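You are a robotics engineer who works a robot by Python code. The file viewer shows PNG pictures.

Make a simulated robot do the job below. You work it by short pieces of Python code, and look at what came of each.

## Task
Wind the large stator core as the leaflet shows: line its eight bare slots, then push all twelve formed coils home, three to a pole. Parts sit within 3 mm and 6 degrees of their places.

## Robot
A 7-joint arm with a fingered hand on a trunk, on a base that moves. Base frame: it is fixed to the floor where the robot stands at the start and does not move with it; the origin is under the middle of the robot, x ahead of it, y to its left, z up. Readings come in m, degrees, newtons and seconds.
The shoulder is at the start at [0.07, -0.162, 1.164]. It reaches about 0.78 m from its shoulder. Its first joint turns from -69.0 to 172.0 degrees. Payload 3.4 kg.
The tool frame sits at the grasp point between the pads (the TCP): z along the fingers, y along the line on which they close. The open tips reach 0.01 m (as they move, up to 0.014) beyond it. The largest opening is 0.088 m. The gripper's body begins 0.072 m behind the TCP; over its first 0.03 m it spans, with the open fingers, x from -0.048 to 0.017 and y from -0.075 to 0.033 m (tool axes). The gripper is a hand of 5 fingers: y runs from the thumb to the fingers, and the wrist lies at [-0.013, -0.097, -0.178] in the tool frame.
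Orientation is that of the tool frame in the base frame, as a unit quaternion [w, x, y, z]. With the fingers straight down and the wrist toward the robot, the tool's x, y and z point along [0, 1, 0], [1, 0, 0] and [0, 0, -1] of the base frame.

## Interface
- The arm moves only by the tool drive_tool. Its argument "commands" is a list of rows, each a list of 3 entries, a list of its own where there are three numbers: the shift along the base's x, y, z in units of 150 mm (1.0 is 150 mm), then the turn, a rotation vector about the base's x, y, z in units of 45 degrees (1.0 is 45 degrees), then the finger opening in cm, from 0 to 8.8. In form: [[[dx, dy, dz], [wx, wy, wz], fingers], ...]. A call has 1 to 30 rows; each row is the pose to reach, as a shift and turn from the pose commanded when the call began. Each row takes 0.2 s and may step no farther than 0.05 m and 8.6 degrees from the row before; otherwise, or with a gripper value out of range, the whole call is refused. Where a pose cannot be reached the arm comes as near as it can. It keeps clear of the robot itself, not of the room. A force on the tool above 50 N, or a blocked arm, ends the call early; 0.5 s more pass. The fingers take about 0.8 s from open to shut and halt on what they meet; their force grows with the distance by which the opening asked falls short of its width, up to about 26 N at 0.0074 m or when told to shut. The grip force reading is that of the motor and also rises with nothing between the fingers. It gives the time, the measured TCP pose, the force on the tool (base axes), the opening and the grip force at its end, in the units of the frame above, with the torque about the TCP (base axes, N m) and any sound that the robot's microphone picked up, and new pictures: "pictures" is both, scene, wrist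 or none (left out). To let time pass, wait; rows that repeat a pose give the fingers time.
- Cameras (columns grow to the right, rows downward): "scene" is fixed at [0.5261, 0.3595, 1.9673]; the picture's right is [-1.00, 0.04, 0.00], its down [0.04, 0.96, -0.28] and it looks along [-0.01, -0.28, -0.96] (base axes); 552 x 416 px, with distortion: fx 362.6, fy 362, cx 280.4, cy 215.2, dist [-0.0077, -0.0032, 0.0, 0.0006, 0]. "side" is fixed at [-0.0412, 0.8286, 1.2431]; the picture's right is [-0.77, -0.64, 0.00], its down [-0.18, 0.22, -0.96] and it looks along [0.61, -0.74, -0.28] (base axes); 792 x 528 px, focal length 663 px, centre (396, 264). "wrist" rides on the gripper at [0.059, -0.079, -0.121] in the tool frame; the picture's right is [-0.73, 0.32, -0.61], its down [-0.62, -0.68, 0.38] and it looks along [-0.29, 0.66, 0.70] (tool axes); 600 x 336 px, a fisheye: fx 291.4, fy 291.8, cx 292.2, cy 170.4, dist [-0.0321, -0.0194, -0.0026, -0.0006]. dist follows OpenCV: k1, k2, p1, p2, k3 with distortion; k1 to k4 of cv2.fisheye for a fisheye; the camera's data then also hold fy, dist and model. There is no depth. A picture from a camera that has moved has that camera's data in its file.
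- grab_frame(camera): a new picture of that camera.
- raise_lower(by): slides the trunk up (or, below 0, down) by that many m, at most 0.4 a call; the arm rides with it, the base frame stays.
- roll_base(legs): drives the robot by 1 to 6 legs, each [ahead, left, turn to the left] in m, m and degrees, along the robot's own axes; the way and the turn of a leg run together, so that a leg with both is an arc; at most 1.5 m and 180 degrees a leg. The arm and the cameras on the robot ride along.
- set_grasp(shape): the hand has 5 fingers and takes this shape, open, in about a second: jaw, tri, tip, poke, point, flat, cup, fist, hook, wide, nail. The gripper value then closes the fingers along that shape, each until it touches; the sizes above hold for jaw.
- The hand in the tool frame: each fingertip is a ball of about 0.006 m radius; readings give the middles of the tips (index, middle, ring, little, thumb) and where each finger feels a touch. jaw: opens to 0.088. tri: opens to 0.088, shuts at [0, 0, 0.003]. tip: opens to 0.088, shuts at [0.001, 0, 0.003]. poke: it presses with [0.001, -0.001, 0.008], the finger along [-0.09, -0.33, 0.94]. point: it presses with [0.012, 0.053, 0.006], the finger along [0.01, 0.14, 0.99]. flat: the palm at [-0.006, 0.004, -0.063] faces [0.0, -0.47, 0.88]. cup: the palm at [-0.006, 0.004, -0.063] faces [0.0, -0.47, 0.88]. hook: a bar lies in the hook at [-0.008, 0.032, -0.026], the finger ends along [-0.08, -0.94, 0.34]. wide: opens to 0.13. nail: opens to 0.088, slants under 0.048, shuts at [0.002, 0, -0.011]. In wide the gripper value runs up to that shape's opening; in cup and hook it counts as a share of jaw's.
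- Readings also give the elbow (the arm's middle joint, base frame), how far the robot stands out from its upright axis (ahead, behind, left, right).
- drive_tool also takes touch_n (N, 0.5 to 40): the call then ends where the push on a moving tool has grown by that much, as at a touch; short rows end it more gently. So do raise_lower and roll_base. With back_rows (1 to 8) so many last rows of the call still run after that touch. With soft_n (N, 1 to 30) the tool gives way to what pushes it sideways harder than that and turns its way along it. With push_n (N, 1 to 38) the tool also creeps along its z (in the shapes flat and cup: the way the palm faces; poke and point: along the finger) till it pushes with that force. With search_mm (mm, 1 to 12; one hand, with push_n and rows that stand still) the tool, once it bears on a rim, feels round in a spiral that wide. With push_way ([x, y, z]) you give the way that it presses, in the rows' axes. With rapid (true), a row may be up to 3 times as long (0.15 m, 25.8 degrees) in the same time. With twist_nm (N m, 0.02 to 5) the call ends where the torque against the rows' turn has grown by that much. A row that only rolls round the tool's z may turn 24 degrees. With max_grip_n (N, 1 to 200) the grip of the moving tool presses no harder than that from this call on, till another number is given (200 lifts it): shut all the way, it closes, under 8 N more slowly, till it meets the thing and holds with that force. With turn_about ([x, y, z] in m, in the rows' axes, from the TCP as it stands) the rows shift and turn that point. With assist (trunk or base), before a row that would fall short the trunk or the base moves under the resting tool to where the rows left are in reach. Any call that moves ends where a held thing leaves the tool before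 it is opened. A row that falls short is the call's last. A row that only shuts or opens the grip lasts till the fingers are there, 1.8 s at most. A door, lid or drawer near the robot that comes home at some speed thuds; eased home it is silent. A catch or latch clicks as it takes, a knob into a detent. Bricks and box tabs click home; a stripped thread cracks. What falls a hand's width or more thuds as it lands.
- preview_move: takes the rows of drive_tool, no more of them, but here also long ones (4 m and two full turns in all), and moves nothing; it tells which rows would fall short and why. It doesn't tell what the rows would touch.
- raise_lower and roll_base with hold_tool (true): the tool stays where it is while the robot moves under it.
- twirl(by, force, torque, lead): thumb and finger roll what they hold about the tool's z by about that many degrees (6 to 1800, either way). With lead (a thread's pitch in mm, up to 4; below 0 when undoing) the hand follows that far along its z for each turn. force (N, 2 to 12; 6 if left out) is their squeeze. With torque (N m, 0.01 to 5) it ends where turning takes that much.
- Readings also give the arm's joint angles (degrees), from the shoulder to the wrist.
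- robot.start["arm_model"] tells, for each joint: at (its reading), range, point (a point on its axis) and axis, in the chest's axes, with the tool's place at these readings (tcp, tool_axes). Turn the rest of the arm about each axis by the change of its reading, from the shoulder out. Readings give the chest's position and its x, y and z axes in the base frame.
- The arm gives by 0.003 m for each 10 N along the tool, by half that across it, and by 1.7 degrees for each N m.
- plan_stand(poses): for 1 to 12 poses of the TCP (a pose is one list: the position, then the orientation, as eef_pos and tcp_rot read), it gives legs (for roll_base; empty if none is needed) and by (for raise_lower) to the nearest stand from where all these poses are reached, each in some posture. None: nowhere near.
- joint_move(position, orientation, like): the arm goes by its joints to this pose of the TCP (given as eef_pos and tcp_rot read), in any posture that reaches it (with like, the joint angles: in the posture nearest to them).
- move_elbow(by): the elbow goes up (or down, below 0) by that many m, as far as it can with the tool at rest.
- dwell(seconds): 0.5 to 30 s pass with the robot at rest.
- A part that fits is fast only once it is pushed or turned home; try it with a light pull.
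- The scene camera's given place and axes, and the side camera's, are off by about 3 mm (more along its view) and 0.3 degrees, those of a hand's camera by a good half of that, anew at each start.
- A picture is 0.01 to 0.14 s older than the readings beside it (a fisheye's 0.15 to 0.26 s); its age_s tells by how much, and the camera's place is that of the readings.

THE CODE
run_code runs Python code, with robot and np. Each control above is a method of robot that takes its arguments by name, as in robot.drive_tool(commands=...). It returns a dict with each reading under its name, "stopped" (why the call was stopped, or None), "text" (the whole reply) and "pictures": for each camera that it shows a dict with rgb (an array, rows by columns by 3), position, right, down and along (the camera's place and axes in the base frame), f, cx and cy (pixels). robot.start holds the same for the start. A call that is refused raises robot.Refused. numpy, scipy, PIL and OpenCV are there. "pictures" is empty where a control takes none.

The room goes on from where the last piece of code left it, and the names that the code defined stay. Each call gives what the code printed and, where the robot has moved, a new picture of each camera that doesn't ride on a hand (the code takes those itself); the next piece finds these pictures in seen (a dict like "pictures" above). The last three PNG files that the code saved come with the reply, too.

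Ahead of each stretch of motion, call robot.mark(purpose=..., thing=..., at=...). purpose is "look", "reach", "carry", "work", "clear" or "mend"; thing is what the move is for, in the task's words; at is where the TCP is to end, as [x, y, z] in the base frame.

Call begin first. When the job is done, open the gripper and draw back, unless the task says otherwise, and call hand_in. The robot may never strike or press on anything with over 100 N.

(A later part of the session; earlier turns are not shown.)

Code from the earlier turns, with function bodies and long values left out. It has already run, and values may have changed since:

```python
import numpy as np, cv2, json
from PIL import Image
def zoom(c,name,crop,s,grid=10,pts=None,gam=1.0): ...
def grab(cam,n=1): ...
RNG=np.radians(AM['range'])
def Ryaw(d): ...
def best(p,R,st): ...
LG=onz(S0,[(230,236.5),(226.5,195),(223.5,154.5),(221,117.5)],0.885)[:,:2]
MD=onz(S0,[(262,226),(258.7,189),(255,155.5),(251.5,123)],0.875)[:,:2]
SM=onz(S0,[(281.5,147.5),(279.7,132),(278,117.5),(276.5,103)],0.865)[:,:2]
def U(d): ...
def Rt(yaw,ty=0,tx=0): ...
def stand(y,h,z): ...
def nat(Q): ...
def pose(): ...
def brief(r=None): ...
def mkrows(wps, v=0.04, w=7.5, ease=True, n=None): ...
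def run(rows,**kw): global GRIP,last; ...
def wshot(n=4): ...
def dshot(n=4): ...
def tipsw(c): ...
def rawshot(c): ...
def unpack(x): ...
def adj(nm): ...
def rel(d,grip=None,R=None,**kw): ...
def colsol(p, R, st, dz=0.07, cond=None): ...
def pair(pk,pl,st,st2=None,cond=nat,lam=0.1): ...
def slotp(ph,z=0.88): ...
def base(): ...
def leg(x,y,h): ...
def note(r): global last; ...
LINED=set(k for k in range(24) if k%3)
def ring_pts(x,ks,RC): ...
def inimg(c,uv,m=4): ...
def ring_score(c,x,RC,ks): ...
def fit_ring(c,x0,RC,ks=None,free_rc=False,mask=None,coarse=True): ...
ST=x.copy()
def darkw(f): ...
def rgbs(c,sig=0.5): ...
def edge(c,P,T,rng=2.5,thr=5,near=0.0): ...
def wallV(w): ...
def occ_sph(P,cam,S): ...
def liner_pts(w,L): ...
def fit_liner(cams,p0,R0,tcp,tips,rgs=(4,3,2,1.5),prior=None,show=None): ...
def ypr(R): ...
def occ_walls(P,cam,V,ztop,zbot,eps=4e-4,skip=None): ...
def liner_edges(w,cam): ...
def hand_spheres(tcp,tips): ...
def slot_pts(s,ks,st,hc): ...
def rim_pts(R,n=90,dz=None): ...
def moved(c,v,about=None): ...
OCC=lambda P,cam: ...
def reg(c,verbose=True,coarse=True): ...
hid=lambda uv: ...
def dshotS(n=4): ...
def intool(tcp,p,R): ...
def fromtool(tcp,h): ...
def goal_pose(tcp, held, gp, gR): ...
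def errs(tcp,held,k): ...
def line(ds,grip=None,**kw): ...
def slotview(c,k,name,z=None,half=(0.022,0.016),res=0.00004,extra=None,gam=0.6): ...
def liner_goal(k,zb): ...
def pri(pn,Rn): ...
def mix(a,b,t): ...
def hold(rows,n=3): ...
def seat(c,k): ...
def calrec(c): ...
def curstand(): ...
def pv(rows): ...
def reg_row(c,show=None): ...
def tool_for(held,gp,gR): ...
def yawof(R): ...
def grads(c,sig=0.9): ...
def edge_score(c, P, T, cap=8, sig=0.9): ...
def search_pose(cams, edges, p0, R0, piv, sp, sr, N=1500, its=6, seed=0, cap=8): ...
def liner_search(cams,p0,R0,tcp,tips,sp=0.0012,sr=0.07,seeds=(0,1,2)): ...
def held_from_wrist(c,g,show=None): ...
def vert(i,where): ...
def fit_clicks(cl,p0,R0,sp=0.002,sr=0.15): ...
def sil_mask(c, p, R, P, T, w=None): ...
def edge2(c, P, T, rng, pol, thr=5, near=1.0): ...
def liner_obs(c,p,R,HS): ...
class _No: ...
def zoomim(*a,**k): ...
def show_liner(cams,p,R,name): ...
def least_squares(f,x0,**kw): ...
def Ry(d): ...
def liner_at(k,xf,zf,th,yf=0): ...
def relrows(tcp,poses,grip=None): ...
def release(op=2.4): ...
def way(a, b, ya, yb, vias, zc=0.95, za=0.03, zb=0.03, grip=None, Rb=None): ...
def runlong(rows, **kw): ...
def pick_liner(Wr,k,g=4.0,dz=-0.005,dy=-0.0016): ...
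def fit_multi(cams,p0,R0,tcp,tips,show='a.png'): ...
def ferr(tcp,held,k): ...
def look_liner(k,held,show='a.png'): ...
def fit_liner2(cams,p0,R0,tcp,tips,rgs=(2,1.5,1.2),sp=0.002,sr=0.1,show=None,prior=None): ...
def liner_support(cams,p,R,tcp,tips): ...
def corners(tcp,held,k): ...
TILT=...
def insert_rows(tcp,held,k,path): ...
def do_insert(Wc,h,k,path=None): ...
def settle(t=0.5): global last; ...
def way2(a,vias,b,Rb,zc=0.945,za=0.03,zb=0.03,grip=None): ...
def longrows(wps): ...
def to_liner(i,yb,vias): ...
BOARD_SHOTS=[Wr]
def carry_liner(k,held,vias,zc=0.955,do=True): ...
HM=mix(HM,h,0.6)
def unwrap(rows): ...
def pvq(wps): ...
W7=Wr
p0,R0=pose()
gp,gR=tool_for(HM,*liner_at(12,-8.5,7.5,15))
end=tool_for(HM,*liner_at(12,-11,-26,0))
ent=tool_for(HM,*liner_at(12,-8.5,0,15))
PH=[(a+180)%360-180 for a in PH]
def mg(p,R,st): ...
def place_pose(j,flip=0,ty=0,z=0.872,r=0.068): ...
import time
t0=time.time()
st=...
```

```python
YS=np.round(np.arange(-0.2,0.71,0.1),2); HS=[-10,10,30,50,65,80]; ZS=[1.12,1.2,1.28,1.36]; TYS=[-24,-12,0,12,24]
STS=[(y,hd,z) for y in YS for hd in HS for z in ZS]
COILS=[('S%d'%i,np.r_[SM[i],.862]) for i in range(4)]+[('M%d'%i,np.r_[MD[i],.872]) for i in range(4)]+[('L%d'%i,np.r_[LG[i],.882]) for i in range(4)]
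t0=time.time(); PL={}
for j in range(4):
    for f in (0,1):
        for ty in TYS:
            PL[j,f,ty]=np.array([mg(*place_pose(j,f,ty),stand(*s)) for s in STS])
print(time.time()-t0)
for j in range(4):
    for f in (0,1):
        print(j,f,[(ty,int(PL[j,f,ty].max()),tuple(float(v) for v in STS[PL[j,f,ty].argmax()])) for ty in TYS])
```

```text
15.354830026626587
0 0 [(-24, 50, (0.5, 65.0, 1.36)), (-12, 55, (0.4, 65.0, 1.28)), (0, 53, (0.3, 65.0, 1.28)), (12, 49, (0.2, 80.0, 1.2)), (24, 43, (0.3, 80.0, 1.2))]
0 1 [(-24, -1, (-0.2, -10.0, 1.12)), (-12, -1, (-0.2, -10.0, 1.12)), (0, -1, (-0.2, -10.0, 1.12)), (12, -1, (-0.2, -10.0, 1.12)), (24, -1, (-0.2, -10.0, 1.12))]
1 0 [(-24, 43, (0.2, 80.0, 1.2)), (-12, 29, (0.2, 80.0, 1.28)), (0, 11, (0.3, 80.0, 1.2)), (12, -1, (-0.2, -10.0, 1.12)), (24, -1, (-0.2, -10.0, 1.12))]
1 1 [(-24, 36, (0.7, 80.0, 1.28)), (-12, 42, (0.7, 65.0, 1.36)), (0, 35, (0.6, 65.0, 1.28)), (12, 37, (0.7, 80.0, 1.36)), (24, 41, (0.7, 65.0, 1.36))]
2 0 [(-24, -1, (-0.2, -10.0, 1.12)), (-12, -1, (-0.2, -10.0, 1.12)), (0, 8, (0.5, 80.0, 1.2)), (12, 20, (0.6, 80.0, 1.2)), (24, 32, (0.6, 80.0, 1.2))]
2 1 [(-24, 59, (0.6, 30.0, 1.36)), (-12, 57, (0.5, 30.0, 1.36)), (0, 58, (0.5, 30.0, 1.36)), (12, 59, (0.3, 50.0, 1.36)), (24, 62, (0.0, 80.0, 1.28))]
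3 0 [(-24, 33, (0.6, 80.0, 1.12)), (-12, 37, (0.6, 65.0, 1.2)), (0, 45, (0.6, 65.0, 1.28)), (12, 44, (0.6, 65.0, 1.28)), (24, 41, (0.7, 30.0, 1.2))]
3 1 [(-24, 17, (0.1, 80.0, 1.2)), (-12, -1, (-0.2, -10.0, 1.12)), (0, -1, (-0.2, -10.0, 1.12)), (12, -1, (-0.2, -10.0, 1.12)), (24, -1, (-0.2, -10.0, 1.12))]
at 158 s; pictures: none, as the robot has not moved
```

```python
t0=time.time(); PK={}
for n,p in COILS:
    for f in (0,1):
        for ty in TYS:
            PK[n,f,ty]=np.array([mg(p,Rt(4.5+180*f,ty),stand(*s)) for s in STS])
print(time.time()-t0)
for n,p in COILS:
    for j in range(4):
        o=[]
        for f in (0,1):
            for ty in TYS:
                m=np.minimum(PK[n,f,ty],PL[j,f,ty]); i=m.argmax()
                if m[i]>0: o.append((int(m[i]),f,ty,tuple(float(v) for v in STS[i])))
        o.sort(reverse=True); print(n,j,o[:3])
```

```text
78.55957317352295
S0 0 [(34, 0, -24, (0.5, 10.0, 1.12)), (29, 0, -12, (0.4, 10.0, 1.12)), (27, 0, 0, (0.3, 30.0, 1.2))]
S0 1 [(28, 0, -24, (0.4, 30.0, 1.28)), (15, 0, -12, (0.4, 30.0, 1.2)), (14, 1, 24, (0.3, 30.0, 1.36))]
S0 2 [(42, 1, 0, (0.1, 50.0, 1.36)), (39, 1, 24, (0.2, 50.0, 1.28)), (39, 1, 12, (0.2, 50.0, 1.28))]
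S0 3 [(20, 0, 24, (0.3, 10.0, 1.2)), (17, 0, 12, (0.4, 10.0, 1.2)), (9, 0, 0, (0.4, 30.0, 1.2))]
S1 0 [(31, 0, -12, (0.4, 10.0, 1.12)), (31, 0, -24, (0.4, 10.0, 1.12)), (22, 0, 0, (0.3, 30.0, 1.12))]
S1 1 [(29, 0, -24, (0.3, 30.0, 1.2)), (15, 0, -12, (0.4, 30.0, 1.2)), (10, 1, 24, (0.3, 10.0, 1.12))]
S1 2 [(41, 1, 24, (0.2, 50.0, 1.28)), (41, 1, 12, (0.1, 50.0, 1.36)), (38, 1, 0, (0.1, 50.0, 1.36))]
S1 3 [(16, 0, 24, (0.3, 10.0, 1.2)), (12, 0, 12, (0.3, 30.0, 1.2)), (6, 0, 0, (0.3, 30.0, 1.2))]
S2 0 [(31, 0, -24, (0.4, 10.0, 1.12)), (22, 0, 0, (0.3, 30.0, 1.12)), (22, 0, -12, (0.3, 30.0, 1.12))]
S2 1 [(29, 0, -24, (0.3, 30.0, 1.2)), (13, 0, -12, (0.3, 30.0, 1.2)), (9, 1, 24, (0.2, 30.0, 1.2))]
S2 2 [(40, 1, 12, (0.1, 50.0, 1.28)), (39, 1, 24, (0.1, 50.0, 1.28)), (35, 1, 0, (0.0, 50.0, 1.28))]
S2 3 [(14, 0, 24, (0.2, 30.0, 1.2)), (6, 0, 12, (0.2, 30.0, 1.12)), (6, 0, 0, (0.3, 30.0, 1.2))]
S3 0 [(25, 0, -12, (0.3, 30.0, 1.12)), (21, 0, -24, (0.3, 30.0, 1.12)), (4, 0, 0, (0.2, 50.0, 1.12))]
S3 1 [(21, 0, -24, (0.2, 30.0, 1.12)), (11, 0, -12, (0.3, 30.0, 1.12)), (9, 1, 24, (0.2, 30.0, 1.2))]
S3 2 [(38, 1, 0, (0.0, 50.0, 1.28)), (37, 1, 12, (0.0, 50.0, 1.28)), (34, 1, 24, (0.0, 80.0, 1.36))]
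S3 3 [(6, 0, 12, (0.2, 30.0, 1.12)), (4, 0, 0, (0.2, 50.0, 1.2)), (3, 0, 24, (0.1, 50.0, 1.12))]
M0 0 [(41, 0, -24, (0.6, 10.0, 1.2)), (40, 0, -12, (0.6, 30.0, 1.28)), (33, 0, 0, (0.6, 30.0, 1.2))]
M0 1 [(22, 1, 12, (0.3, 80.0, 1.2)), (22, 0, -12, (0.4, 50.0, 1.28)), (22, 0, -24, (0.5, 50.0, 1.28))]
M0 2 [(33, 1, 12, (0.4, 65.0, 1.28)), (29, 1, 24, (0.4, 65.0, 1.2)), (27, 1, -12, (0.2, 65.0, 1.28))]
M0 3 [(30, 0, 24, (0.5, 10.0, 1.28)), (25, 0, 12, (0.5, 30.0, 1.36)), (24, 0, 0, (0.6, 30.0, 1.28))]
M1 0 [(42, 0, -24, (0.6, 10.0, 1.2)), (36, 0, -12, (0.5, 10.0, 1.12)), (33, 0, 0, (0.5, 30.0, 1.2))]
M1 1 [(28, 0, -24, (0.4, 30.0, 1.28)), (24, 0, -12, (0.3, 50.0, 1.28)), (21, 1, 24, (0.3, 80.0, 1.2))]
M1 2 [(31, 1, 24, (0.3, 65.0, 1.2)), (28, 1, 0, (0.2, 50.0, 1.28)), (27, 1, 12, (0.2, 80.0, 1.2))]
M1 3 [(25, 0, 24, (0.4, 10.0, 1.28)), (21, 0, 12, (0.5, 10.0, 1.2)), (18, 0, 0, (0.5, 30.0, 1.28))]
M2 0 [(42, 0, -12, (0.4, 30.0, 1.28)), (38, 0, -24, (0.5, 10.0, 1.2)), (28, 0, 0, (0.4, 30.0, 1.12))]
M2 1 [(28, 0, -24, (0.4, 30.0, 1.28)), (22, 0, -12, (0.2, 50.0, 1.2)), (14, 1, 24, (0.2, 80.0, 1.12))]
M2 2 [(32, 1, 24, (0.2, 65.0, 1.2)), (27, 1, 12, (0.1, 80.0, 1.2)), (27, 1, -12, (0.0, 50.0, 1.28))]
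M2 3 [(20, 0, 24, (0.3, 10.0, 1.2)), (17, 0, 12, (0.4, 10.0, 1.2)), (12, 0, 0, (0.4, 50.0, 1.12))]
M3 0 [(37, 0, -12, (0.3, 30.0, 1.2)), (31, 0, -24, (0.3, 30.0, 1.2)), (27, 0, 0, (0.3, 30.0, 1.12))]
M3 1 [(31, 0, -24, (0.3, 30.0, 1.2)), (13, 0, -12, (0.2, 50.0, 1.12)), (8, 1, 24, (0.1, 65.0, 1.28))]
M3 2 [(34, 1, 24, (0.0, 80.0, 1.2)), (26, 1, 12, (0.0, 50.0, 1.28)), (25, 1, 0, (0.0, 50.0, 1.28))]
M3 3 [(14, 0, 24, (0.2, 30.0, 1.2)), (7, 0, 12, (0.2, 50.0, 1.2)), (6, 0, 0, (0.3, 30.0, 1.2))]
L0 0 [(42, 0, -24, (0.5, 30.0, 1.28)), (40, 0, -12, (0.5, 30.0, 1.28)), (37, 0, 0, (0.6, 30.0, 1.2))]
L0 1 [(28, 0, -24, (0.4, 30.0, 1.28)), (22, 0, -12, (0.4, 50.0, 1.28)), (17, 1, 24, (0.3, 80.0, 1.2))]
L0 2 [(17, 1, 24, (0.3, 80.0, 1.2)), (12, 1, -24, (-0.1, 80.0, 1.2)), (11, 1, 12, (0.3, 50.0, 1.2))]
L0 3 [(30, 0, 24, (0.5, 10.0, 1.28)), (27, 0, 0, (0.5, 50.0, 1.36)), (25, 0, 12, (0.6, 10.0, 1.2))]
L1 0 [(44, 0, -24, (0.5, 30.0, 1.28)), (39, 0, -12, (0.4, 50.0, 1.28)), (35, 0, 12, (0.4, 30.0, 1.2))]
L1 1 [(32, 0, -24, (0.3, 50.0, 1.28)), (25, 0, -12, (0.3, 50.0, 1.28)), (10, 1, 24, (0.2, 80.0, 1.12))]
L1 2 [(16, 1, 24, (0.2, 80.0, 1.2)), (9, 1, 12, (0.2, 80.0, 1.2)), (6, 1, 0, (0.1, 80.0, 1.2))]
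L1 3 [(25, 0, 24, (0.4, 10.0, 1.28)), (20, 0, 12, (0.4, 50.0, 1.12)), (15, 0, 0, (0.5, 10.0, 1.2))]
L2 0 [(34, 0, 0, (0.3, 30.0, 1.2)), (33, 0, -12, (0.3, 30.0, 1.2)), (32, 0, 12, (0.3, 30.0, 1.12))]
L2 1 [(33, 0, -24, (0.3, 50.0, 1.2)), (25, 0, -12, (0.3, 50.0, 1.28)), (9, 0, 0, (0.3, 65.0, 1.2))]
L2 2 [(15, 1, 24, (0.0, 80.0, 1.2)), (10, 1, 12, (0.0, 80.0, 1.2)), (3, 1, 0, (-0.1, 65.0, 1.12))]
L2 3 [(20, 0, 24, (0.3, 10.0, 1.2)), (15, 0, 12, (0.3, 30.0, 1.28)), (11, 0, 0, (0.3, 50.0, 1.28))]
L3 0 [(30, 0, -24, (0.3, 30.0, 1.2)), (22, 0, 0, (0.2, 50.0, 1.12)), (22, 0, -12, (0.2, 50.0, 1.2))]
L3 1 [(37, 0, -24, (0.2, 50.0, 1.28)), (22, 0, -12, (0.2, 50.0, 1.2)), (5, 1, 24, (0.0, 80.0, 1.2))]
L3 2 [(17, 1, 24, (-0.1, 80.0, 1.2)), (10, 1, 12, (-0.1, 80.0, 1.2)), (3, 1, 0, (-0.1, 65.0, 1.2))]
L3 3 [(11, 0, 24, (0.1, 50.0, 1.2)), (7, 0, 12, (0.1, 65.0, 1.2)), (4, 0, 0, (0.2, 50.0, 1.2))]
at 158 s; pictures: none, as the robot has not moved
```

```python
CO=dict(COILS)
def bestfor(n,j,f,y,hd,zs=(1.12,1.16,1.2,1.24,1.28,1.32),tys=(-24,-12,0,12,24)):
    o=[]
    for z in zs:
        st=stand(y,hd,z)
        for ty in tys:
            a=mg(*place_pose(j,f,ty),st)
            if a<=0: continue
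            o.append((min(a,mg(CO[n],Rt(4.5+180*f,ty),st)),ty,z))
    return max(o) if o else (-1,0,0)
for y in (0.22,0.27,0.32):
    for hd in (55,65,75):
        print(y,hd,'lin',max((round(float(min(best(*P,stand(y,hd,z))[0] for P in [(gp,gR),ent,end]))),z) for z in (1.16,1.2,1.24,1.28)),[(n,bestfor(n,2,1,y,hd,tys=(0,12,24))) for n in ('S0','S1','M0','M1','L0')])
    for hd in (20,30,40):
        print(y,hd,[(n,j,bestfor(n,j,0,y,hd,tys=t)) for n,j,t in (('S3',0,(-24,-12,0)),('S2',1,(-24,)),('S0',3,(12,24)),('S1',3,(12,24)),('M3',0,(-12,0)),('M2',1,(-24,)),('M0',3,(12,24)),('L3',0,(-24,-12,0)),('L2',1,(-24,)),('L1',3,(12,24)))])
```

```text
0.22 55 lin (12, 1.2) [('S0', (44, 24, 1.32)), ('S1', (38, 24, 1.32)), ('M0', (29, 0, 1.28)), ('M1', (30, 12, 1.28)), ('L0', (9, 0, 1.2))]
0.22 65 lin (14, 1.24) [('S0', (36, 24, 1.32)), ('S1', (33, 24, 1.32)), ('M0', (28, 0, 1.28)), ('M1', (30, 12, 1.24)), ('L0', (11, 24, 1.16))]
0.22 75 lin (14, 1.24) [('S0', (18, 12, 1.24)), ('S1', (19, 24, 1.2)), ('M0', (23, 0, 1.24)), ('M1', (26, 24, 1.16)), ('L0', (13, 24, 1.16))]
0.22 20 [('S3', 0, (-1, 0, 0)), ('S2', 1, (-1, 0, 0)), ('S0', 3, (16, 24, 1.2)), ('S1', 3, (16, 24, 1.2)), ('M3', 0, (-1, 0, 0)), ('M2', 1, (-1, 0, 0)), ('M0', 3, (3, 24, 1.2)), ('L3', 0, (-1, 0, 0)), ('L2', 1, (-1, 0, 0)), ('L1', 3, (16, 24, 1.2))]
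0.22 30 [('S3', 0, (24, -12, 1.12)), ('S2', 1, (27, -24, 1.2)), ('S0', 3, (16, 24, 1.24)), ('S1', 3, (14, 24, 1.2)), ('M3', 0, (15, -12, 1.12)), ('M2', 1, (16, -24, 1.2)), ('M0', 3, (6, 24, 1.24)), ('L3', 0, (27, -24, 1.12)), ('L2', 1, (28, -24, 1.2)), ('L1', 3, (18, 24, 1.28))]
0.22 40 [('S3', 0, (13, 0, 1.16)), ('S2', 1, (18, -24, 1.12)), ('S0', 3, (10, 24, 1.16)), ('S1', 3, (10, 24, 1.16)), ('M3', 0, (31, -12, 1.2)), ('M2', 1, (22, -24, 1.28)), ('M0', 3, (19, 24, 1.32)), ('L3', 0, (35, -12, 1.2)), ('L2', 1, (29, -24, 1.24)), ('L1', 3, (16, 24, 1.28))]
0.27 55 lin (12, 1.24) [('S0', (42, 24, 1.32)), ('S1', (33, 24, 1.24)), ('M0', (31, 0, 1.28)), ('M1', (31, 12, 1.28)), ('L0', (10, 12, 1.2))]
0.27 65 lin (13, 1.24) [('S0', (27, 24, 1.16)), ('S1', (24, 24, 1.2)), ('M0', (28, 12, 1.24)), ('M1', (34, 24, 1.24)), ('L0', (13, 24, 1.16))]
0.27 75 lin (13, 1.2) [('S0', (21, 24, 1.2)), ('S1', (12, 24, 1.2)), ('M0', (26, 0, 1.2)), ('M1', (29, 24, 1.2)), ('L0', (15, 24, 1.16))]
0.27 20 [('S3', 0, (20, -24, 1.12)), ('S2', 1, (21, -24, 1.16)), ('S0', 3, (18, 24, 1.24)), ('S1', 3, (16, 24, 1.16)), ('M3', 0, (-1, 0, 0)), ('M2', 1, (23, -24, 1.16)), ('M0', 3, (13, 24, 1.24)), ('L3', 0, (20, -24, 1.12)), ('L2', 1, (23, -24, 1.16)), ('L1', 3, (18, 24, 1.24))]
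0.27 30 [('S3', 0, (26, -24, 1.2)), ('S2', 1, (30, -24, 1.24)), ('S0', 3, (14, 24, 1.2)), ('S1', 3, (14, 12, 1.24)), ('M3', 0, (32, -12, 1.2)), ('M2', 1, (27, -24, 1.24)), ('M0', 3, (21, 24, 1.32)), ('L3', 0, (34, -12, 1.16)), ('L2', 1, (30, -24, 1.24)), ('L1', 3, (21, 24, 1.32))]
0.27 40 [('S3', 0, (14, -12, 1.12)), ('S2', 1, (12, -24, 1.12)), ('S0', 3, (10, 24, 1.16)), ('S1', 3, (10, 12, 1.2)), ('M3', 0, (23, -12, 1.28)), ('M2', 1, (23, -24, 1.24)), ('M0', 3, (17, 24, 1.28)), ('L3', 0, (31, -24, 1.24)), ('L2', 1, (30, -24, 1.24)), ('L1', 3, (20, 24, 1.32))]
0.32 55 lin (10, 1.24) [('S0', (34, 24, 1.2)), ('S1', (23, 24, 1.16)), ('M0', (30, 0, 1.28)), ('M1', (30, 24, 1.24)), ('L0', (11, 24, 1.16))]
0.32 65 lin (11, 1.24) [('S0', (24, 24, 1.2)), ('S1', (9, 24, 1.16)), ('M0', (35, 12, 1.28)), ('M1', (34, 24, 1.24)), ('L0', (13, 24, 1.16))]
0.32 75 lin (9, 1.24) [('S0', (15, 24, 1.24)), ('S1', (-1, 24, 1.32)), ('M0', (32, 24, 1.24)), ('M1', (25, 24, 1.24)), ('L0', (15, 24, 1.16))]
0.32 20 [('S3', 0, (32, -24, 1.16)), ('S2', 1, (25, -24, 1.2)), ('S0', 3, (17, 24, 1.2)), ('S1', 3, (15, 12, 1.24)), ('M3', 0, (33, -12, 1.16)), ('M2', 1, (25, -24, 1.2)), ('M0', 3, (20, 24, 1.28)), ('L3', 0, (31, -24, 1.12)), ('L2', 1, (25, -24, 1.2)), ('L1', 3, (20, 24, 1.28))]
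0.32 30 [('S3', 0, (22, -24, 1.12)), ('S2', 1, (27, -24, 1.28)), ('S0', 3, (15, 24, 1.2)), ('S1', 3, (12, 12, 1.2)), ('M3', 0, (35, -12, 1.2)), ('M2', 1, (29, -24, 1.24)), ('M0', 3, (21, 24, 1.32)), ('L3', 0, (28, -24, 1.12)), ('L2', 1, (31, -24, 1.24)), ('L1', 3, (21, 24, 1.32))]
0.32 40 [('S3', 0, (16, -24, 1.12)), ('S2', 1, (16, -24, 1.28)), ('S0', 3, (10, 12, 1.2)), ('S1', 3, (5, 12, 1.12)), ('M3', 0, (21, -12, 1.2)), ('M2', 1, (33, -24, 1.24)), ('M0', 3, (17, 24, 1.28)), ('L3', 0, (-1, 0, 1.28)), ('L2', 1, (36, -24, 1.28)), ('L1', 3, (20, 24, 1.32))]
at 158 s; pictures: none, as the robot has not moved
```

```python
p0,R0=pose()
robot.mark(purpose='carry',thing='slot liner',at=[float(v) for v in end[0]])
w=[(p0+[0,0,0.045],None,None),(np.array([0.485,-0.09,0.945]),Ryaw(-72),None),(np.array([0.48,-0.04,0.965]),Ryaw(-55),None)]
rows=mkrows(w,v=0.036)
S1_=stand(0.26,58,1.2); lg=leg(*S1_[:3]); print(S1_,lg)
if pv(rows):
    r=run(rows)
    if not r['stopped']:
        last=robot.roll_base(legs=[lg]); brief(); print(base(),last['chest position'],last['joint angles'],last['elbow'])
        p0,R0=pose()
        for vb in [[(0.70,0.22,40),(0.73,0.34,90)],[(0.70,0.25,20),(0.735,0.37,80)]]:
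            w=[(np.r_[v[:2],0.96],Ryaw(v[2]),None) for v in vb]+[(gp+[0,0,0.022],gR,None),(gp,gR,None)]
            print(pvq(w+[(ent[0],ent[1],None),(end[0],end[1],None)]))
```

```text
(0.15145999999999998, 0.26, 58, 1.2) [-0.11025829628756484, -0.12311231809909808, 28.2]
7 every row is in reach
t 159.5 pos [ 0.4807 -0.0413  0.9661] yaw -55.3 F [0.4, 0.1, -0.6] T [0.01, 0.0, -0.03] w 0.0059 ff 3.1 stop None
    touch: [[0.0013, 0.0043, 0.0035], -, -, -, [0.0009, -0.007, 0.0015]] | joints allow a turn about the tool's z of: [150.0, -140.0]
t 161.6 pos [0.6639 0.0041 0.9664] yaw -27.8 F [-0.7, 0.1, 0.6] T [0.02, 0.01, 0.01] w 0.0066 ff 3.2 stop None
    touch: [[0.0025, 0.0041, 0.0029], -, -, -, [0.0005, -0.0069, 0.0028]]
[ 0.1505  0.2616 57.8   ] [0.1516, 0.2571, 1.1823] [53.3, 144.5, -100.5, 125.4, 44.7, -40.3, 100.4] [0.3909, -0.0395, 1.3208]
(True, 20, 'every row is in reach')
(True, 20, 'every row is in reach')
at 162 s; pictures: scene, side
```

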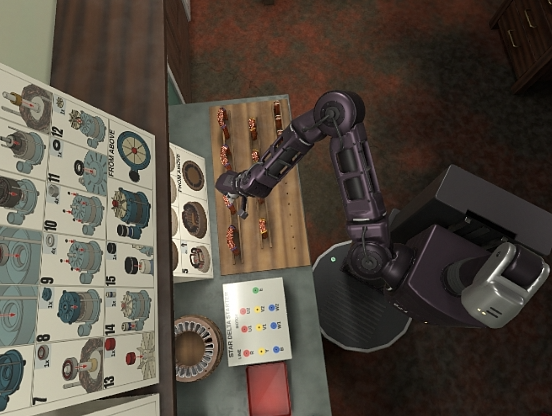

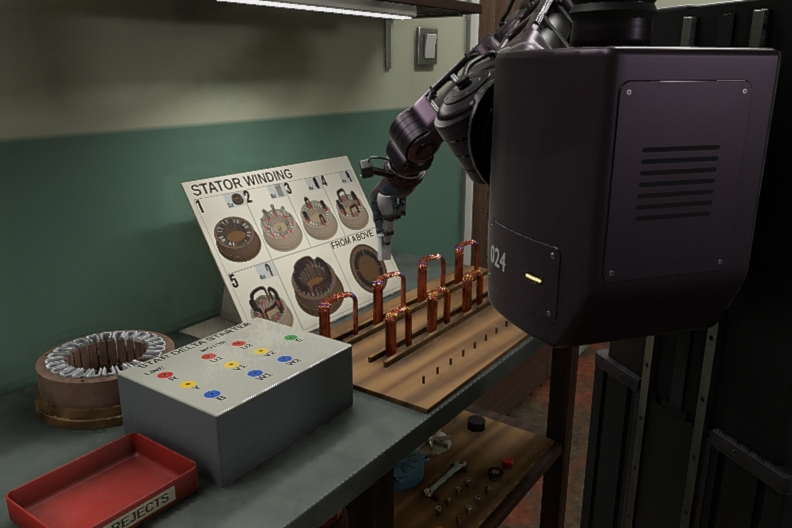

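```python
W8=wshot(4); D8=grab('side')
w=[(np.r_[v[:2],0.96],Ryaw(v[2]),None) for v in [(0.70,0.22,40),(0.73,0.34,90)]]+[(gp+[0,0,0.022],gR,None),(gp,gR,None)]
runlong(hold(mkrows(w,v=0.038),1)); settle(0.7); print(last['joint angles'],last['elbow'])
K=12; Wc,Dc,h=look_liner(K,HM); corners(Wc['tcp'],h,K)
```

```text
t 168.3 pos [0.7459 0.4145 0.9099] yaw 109.4 F [0.0, -0.6, -0.4] T [-0.02, -0.05, 0.02] w 0.0067 ff 3.4 stop None
    touch: [[0.0027, 0.0036, 0.0019], -, -, -, [0.0012, -0.0068, 0.0029]] | joints allow a turn about the tool's z of: [40.0, 0.0]
[59.3, 68.3, -66.1, 54.8, -54.6, 79.4, 109.7] [0.6254, 0.1907, 1.1281]
reg [-1.  -0.9  0.5] [ 0.01 -0.18 -0.08] 149 26 0.19
support [2.2  2.2  2.19 2.19 2.19 2.19 1.58 1.51 1.42 1.28 1.25 1.13]
front foot (x,y,z) mm [-7.   1.8  9.1] ypr [  2.  -14.6   1.1] in tool [ 1.7 -1.5 -5.2]
[[-7.2, 5.3, 9.1], [10.4, 8.6, 13.8], [13.0, 6.4, 14.4], [13.3, -1.3, 14.2], [10.9, -3.7, 13.5], [-6.9, -1.7, 9.0]]
at 169 s; pictures: scene, side, a.png
```

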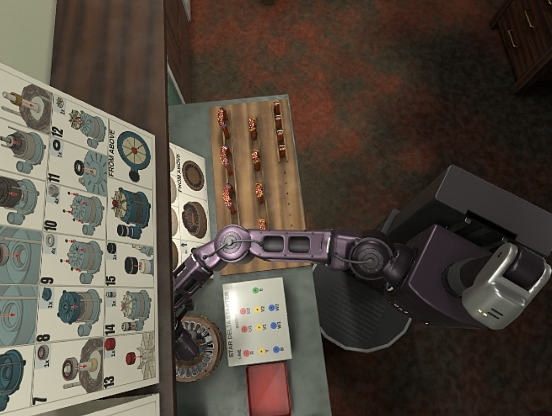

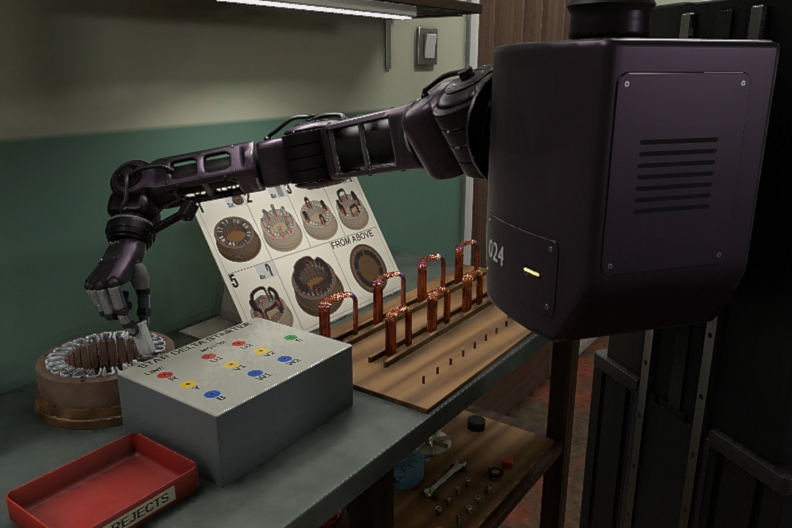

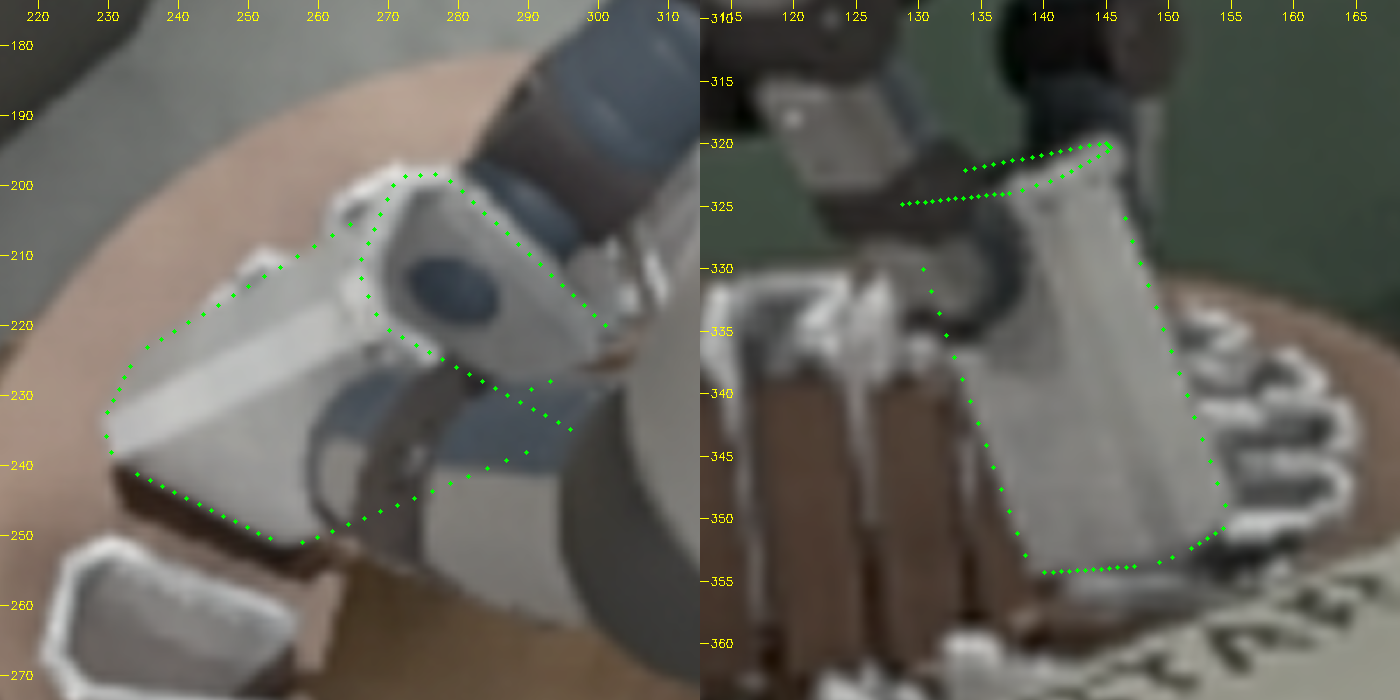

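```python
rows=relrows(Wc['tcp'],[tool_for(h,*liner_at(K,*a)) for a in [(-8,7,14,0.6),(-8.5,4.5,13.5,0),(-8.6,3,13.5,0)]])
if pv(rows):
    run(hold(rows,1)); settle(0.5); print(last['joint angles']); Wc,Dc,h=look_liner(K,h); corners(Wc['tcp'],h,K)
```

```text
3 every row is in reach
t 170.1 pos [0.7458 0.4161 0.9037] yaw 107.4 F [0.4, -0.1, -0.6] T [0.04, -0.01, 0.02] w 0.005 ff 3.1 stop None
    touch: [[0.0018, 0.003, 0.003], -, -, -, [0.0007, -0.0072, 0.0024]] | joints allow a turn about the tool's z of: [40.0, 0.0]
[57.0, 69.4, -65.7, 57.0, -53.2, 75.4, 110.0]
reg [-1.3 -1.3 -0.3] [-0.03 -0.2  -0.13] 139 26 0.19
support [1.96 1.94 1.93 1.93 1.82 1.61 1.57 1.56 1.52 1.5  1.44 1.02]
front foot (x,y,z) mm [-8.1 -0.4  2.1] ypr [  2.8 -13.7  -1.3] in tool [ 1.5 -2.5 -5.6]
[[-8.3, 3.0, 2.1], [9.3, 6.6, 6.3], [11.9, 4.4, 7.0], [12.3, -3.4, 7.2], [9.8, -5.7, 6.6], [-8.0, -3.9, 2.2]]
at 171 s; pictures: scene, side, a.png
```

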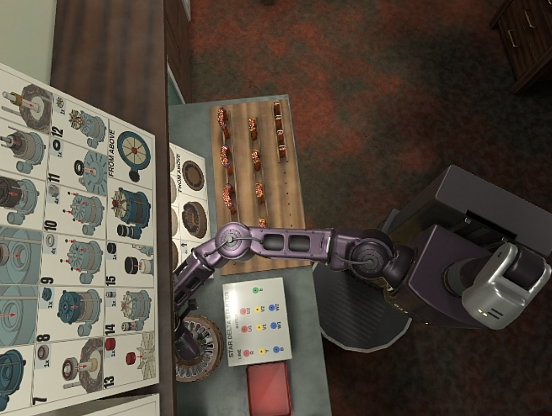

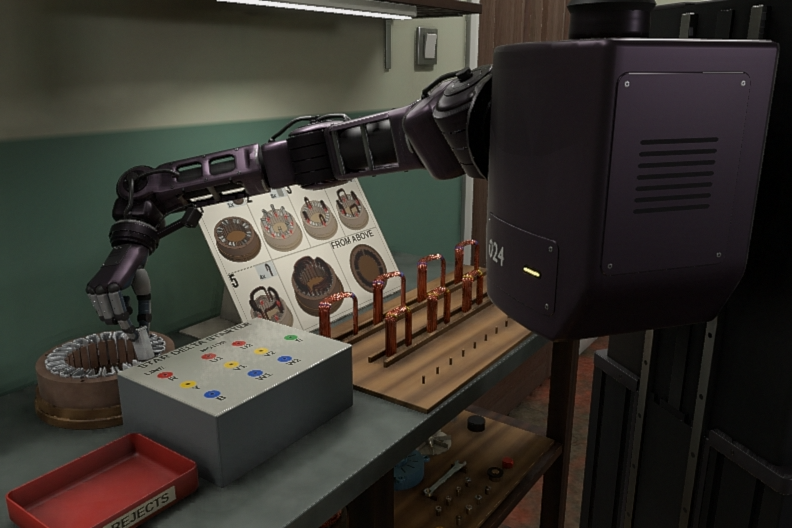

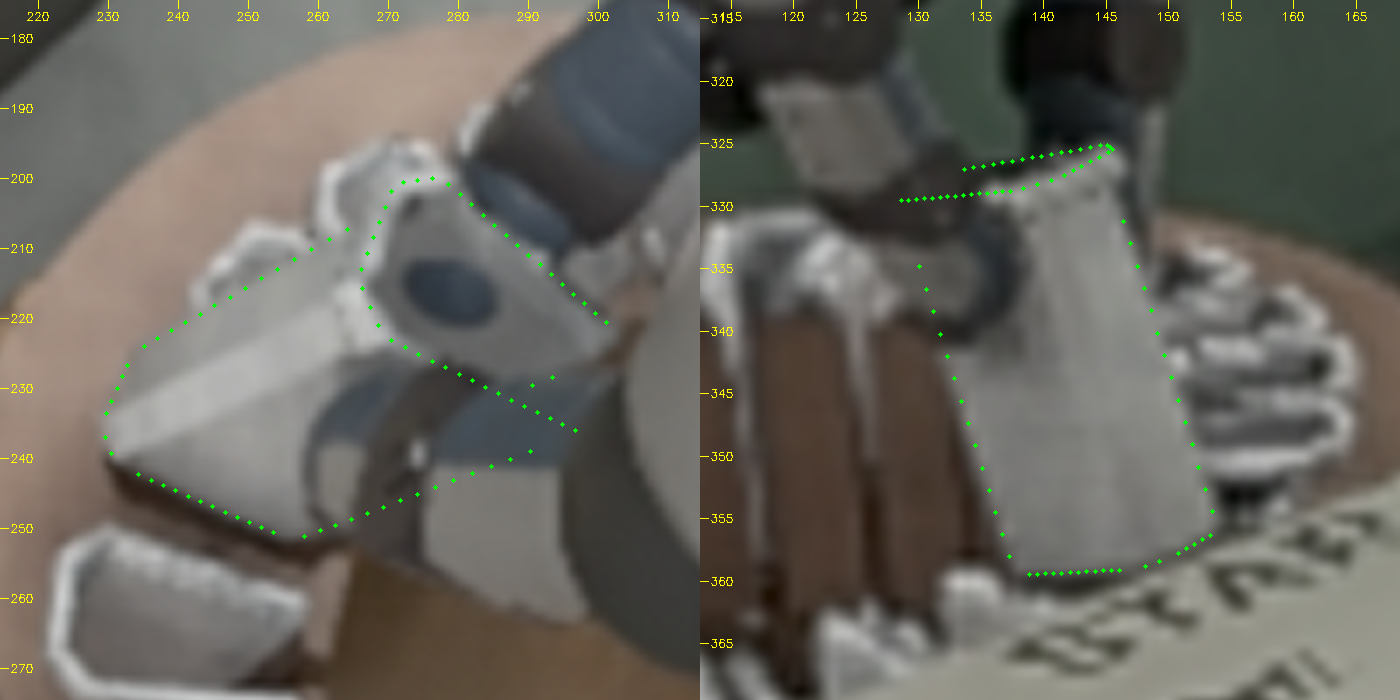

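```python
res=do_insert(Wc,h,K,[(-8.5,1.2,13.7),(-8.6,0,13.7),(-9,-1.8,13.7),(-10.5,-2.1,13)]+TILT[3:])
if res: Wc,Dc=res
```

```text
13 every row is in reach
t 173.6 pos [0.7398 0.415  0.8773] yaw 105.4 F [0.6, 0.5, -0.4] T [0.0, -0.01, 0.01] w 0.0049 ff 3.5 stop None
    touch: [[0.0005, 0.003, 0.0027], -, -, -, [0.001, -0.008, 0.002]] | joints allow a turn about the tool's z of: [30.0, -30.0]
reg [-1.9 -2.3  1.8] [ 0.02 -0.37 -0.15] 139 25 0.19
front foot (x,y,z) mm [-10.2   0.6 -20.7] ypr [ 0.  -0.2 -0.1] in tool [ 1.5 -2.5 -5.6]
at 174 s; pictures: scene, side, a.png
```

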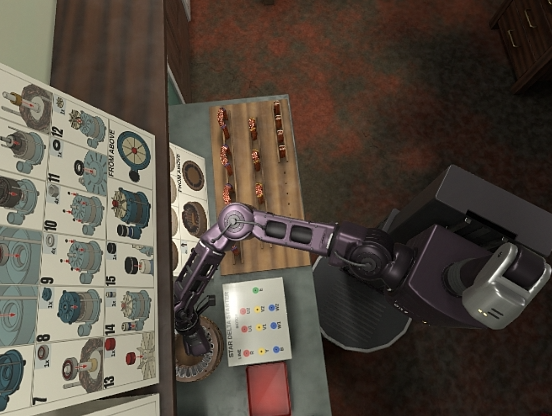

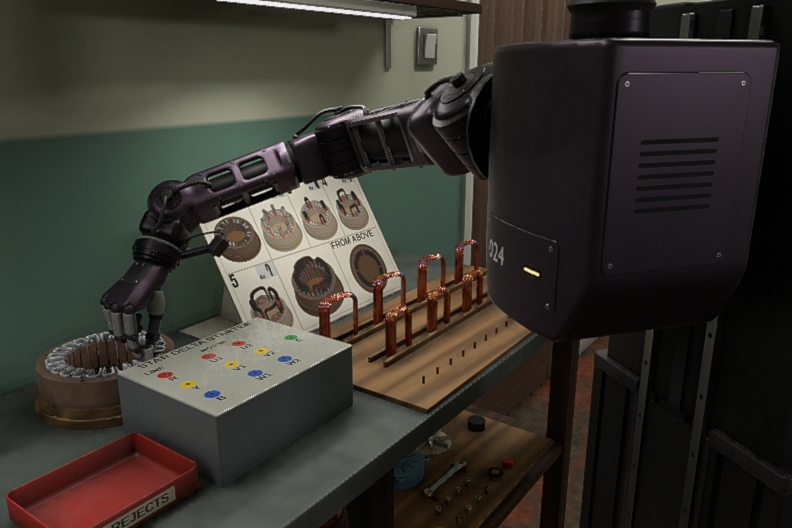

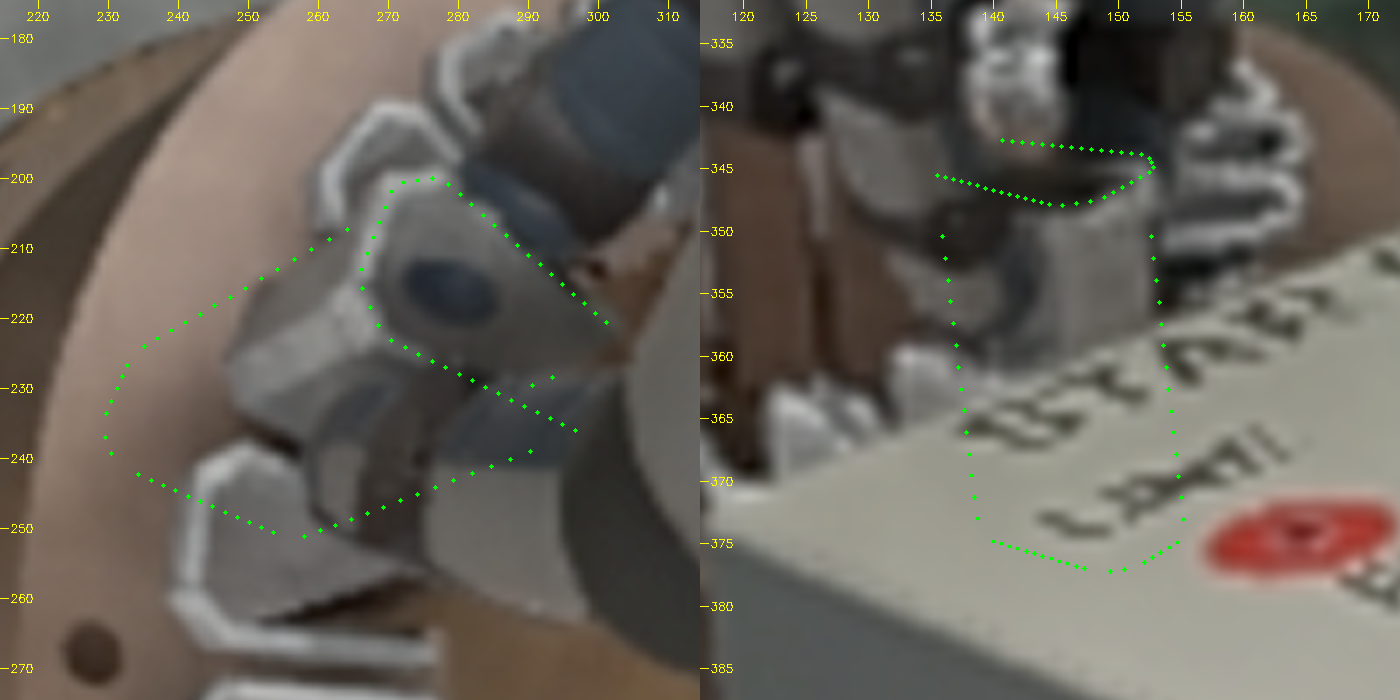

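```python
release(); settle(0.5)
Wq=reg(wshot(4)); LINED.add(12); zoom(Wq,'a.png',(190,150,350,290),6); W12=Wq
def big(c,name,s=2): Image.fromarray(np.clip(c['rgb'],0,255).astype(np.uint8)).resize((c['rgb'].shape[1]*s,c['rgb'].shape[0]*s),Image.LANCZOS).save(name)
big(W8,'b.png')
D9=dshot(8); zoom(D9,'c.png',(300,225,520,400),6)
print(sorted(LINED)); print(len(BOARD_SHOTS), [np.round(c['tcp'][0],3).tolist() if 'tcp' in c else None for c in BOARD_SHOTS])
```

```text
t 174.9 pos [0.7399 0.4149 0.8777] yaw 105.4 F [0.1, -0.6, 0.1] T [-0.01, 0.02, 0.0] w 0.0249 ff 0.0 stop None
    mean force: [-0.14, 0.21, -0.13] | joints allow a turn about the tool's z of: [30.0, -30.0]
reg [-1.4 -1.6  0.1] [ 0.02 -0.24 -0.09] 104 23 0.2
[0, 1, 2, 3, 4, 5, 6, 7, 8, 9, 10, 11, 12, 13, 14, 15, 16, 17, 18, 19, 20, 21, 22, 23]
3 [[0.485, -0.011, 0.871], [0.487, -0.047, 0.873], [0.492, -0.085, 0.875]]
at 175 s; pictures: scene, side, a.png, b.png, c.png
```

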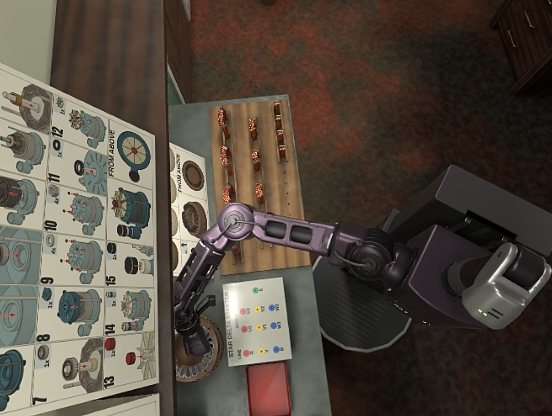

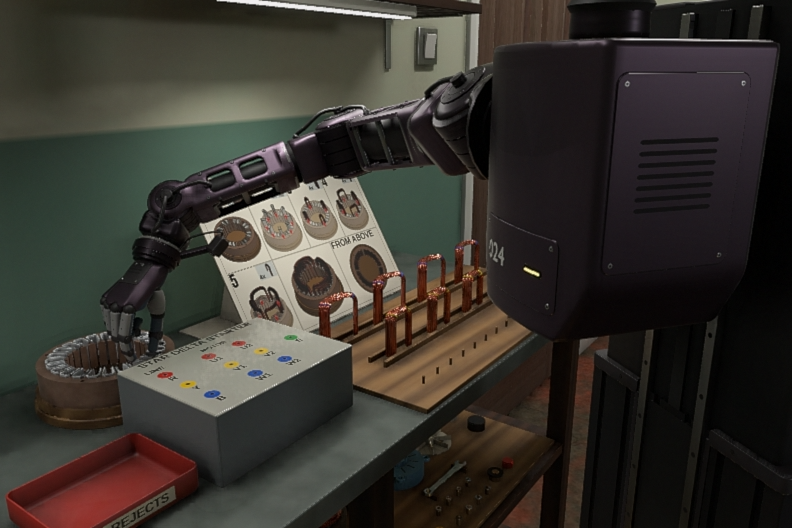

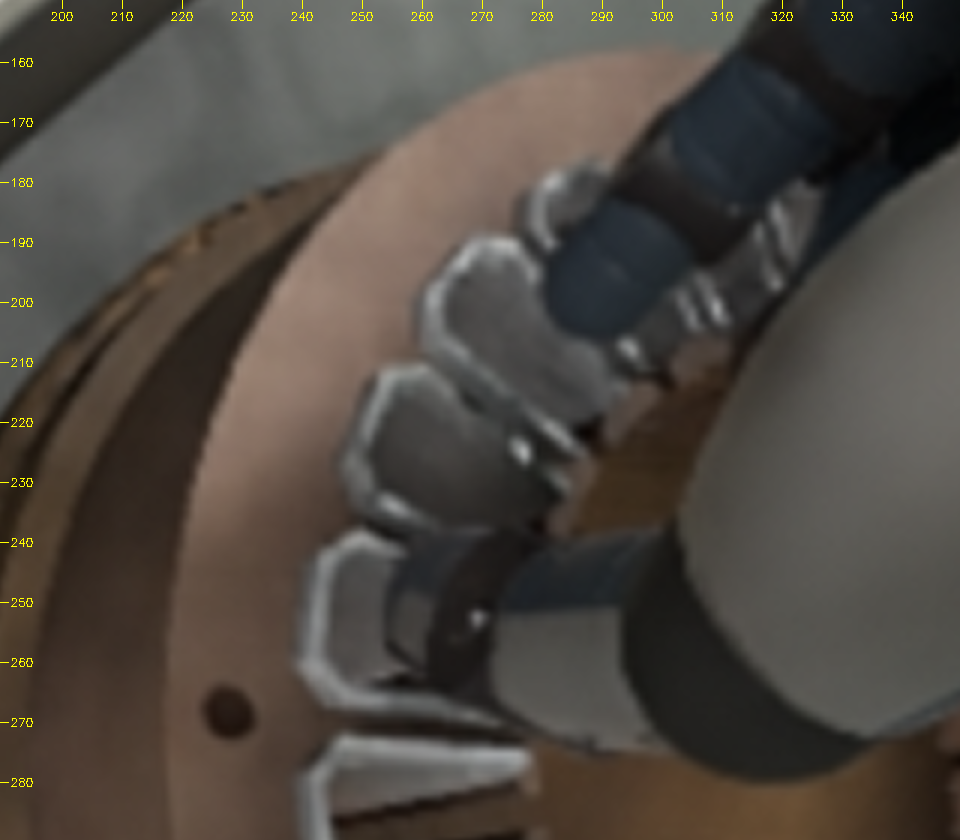

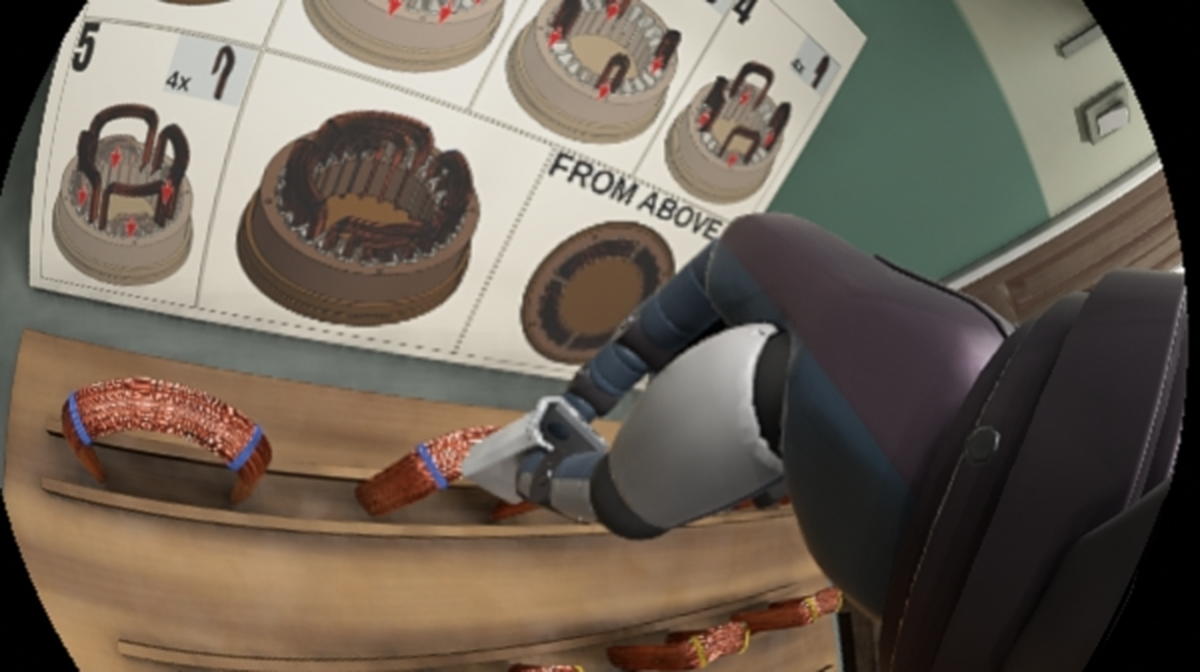

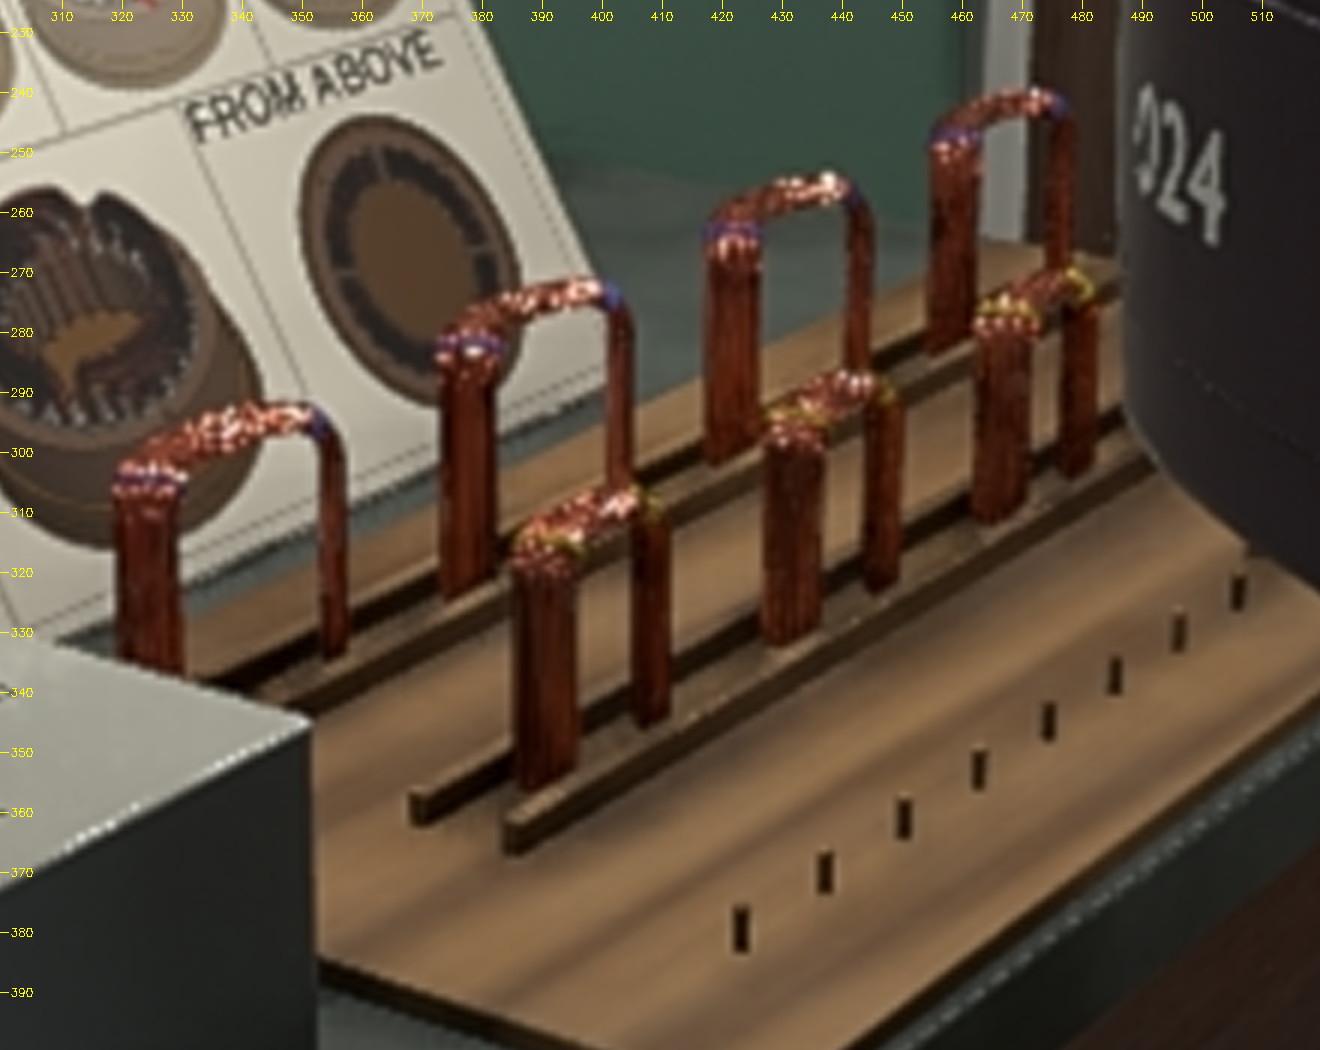

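```python
zoom(W7,'a.png',(120,0,370,200),6)
zoom(W7,'b.png',(0,150,130,300),7,gam=0.8)
zoom(W8,'c.png',(15,170,295,275),5,gam=0.8)
```

```text
at 175 s; pictures: a.png, b.png, c.png
```

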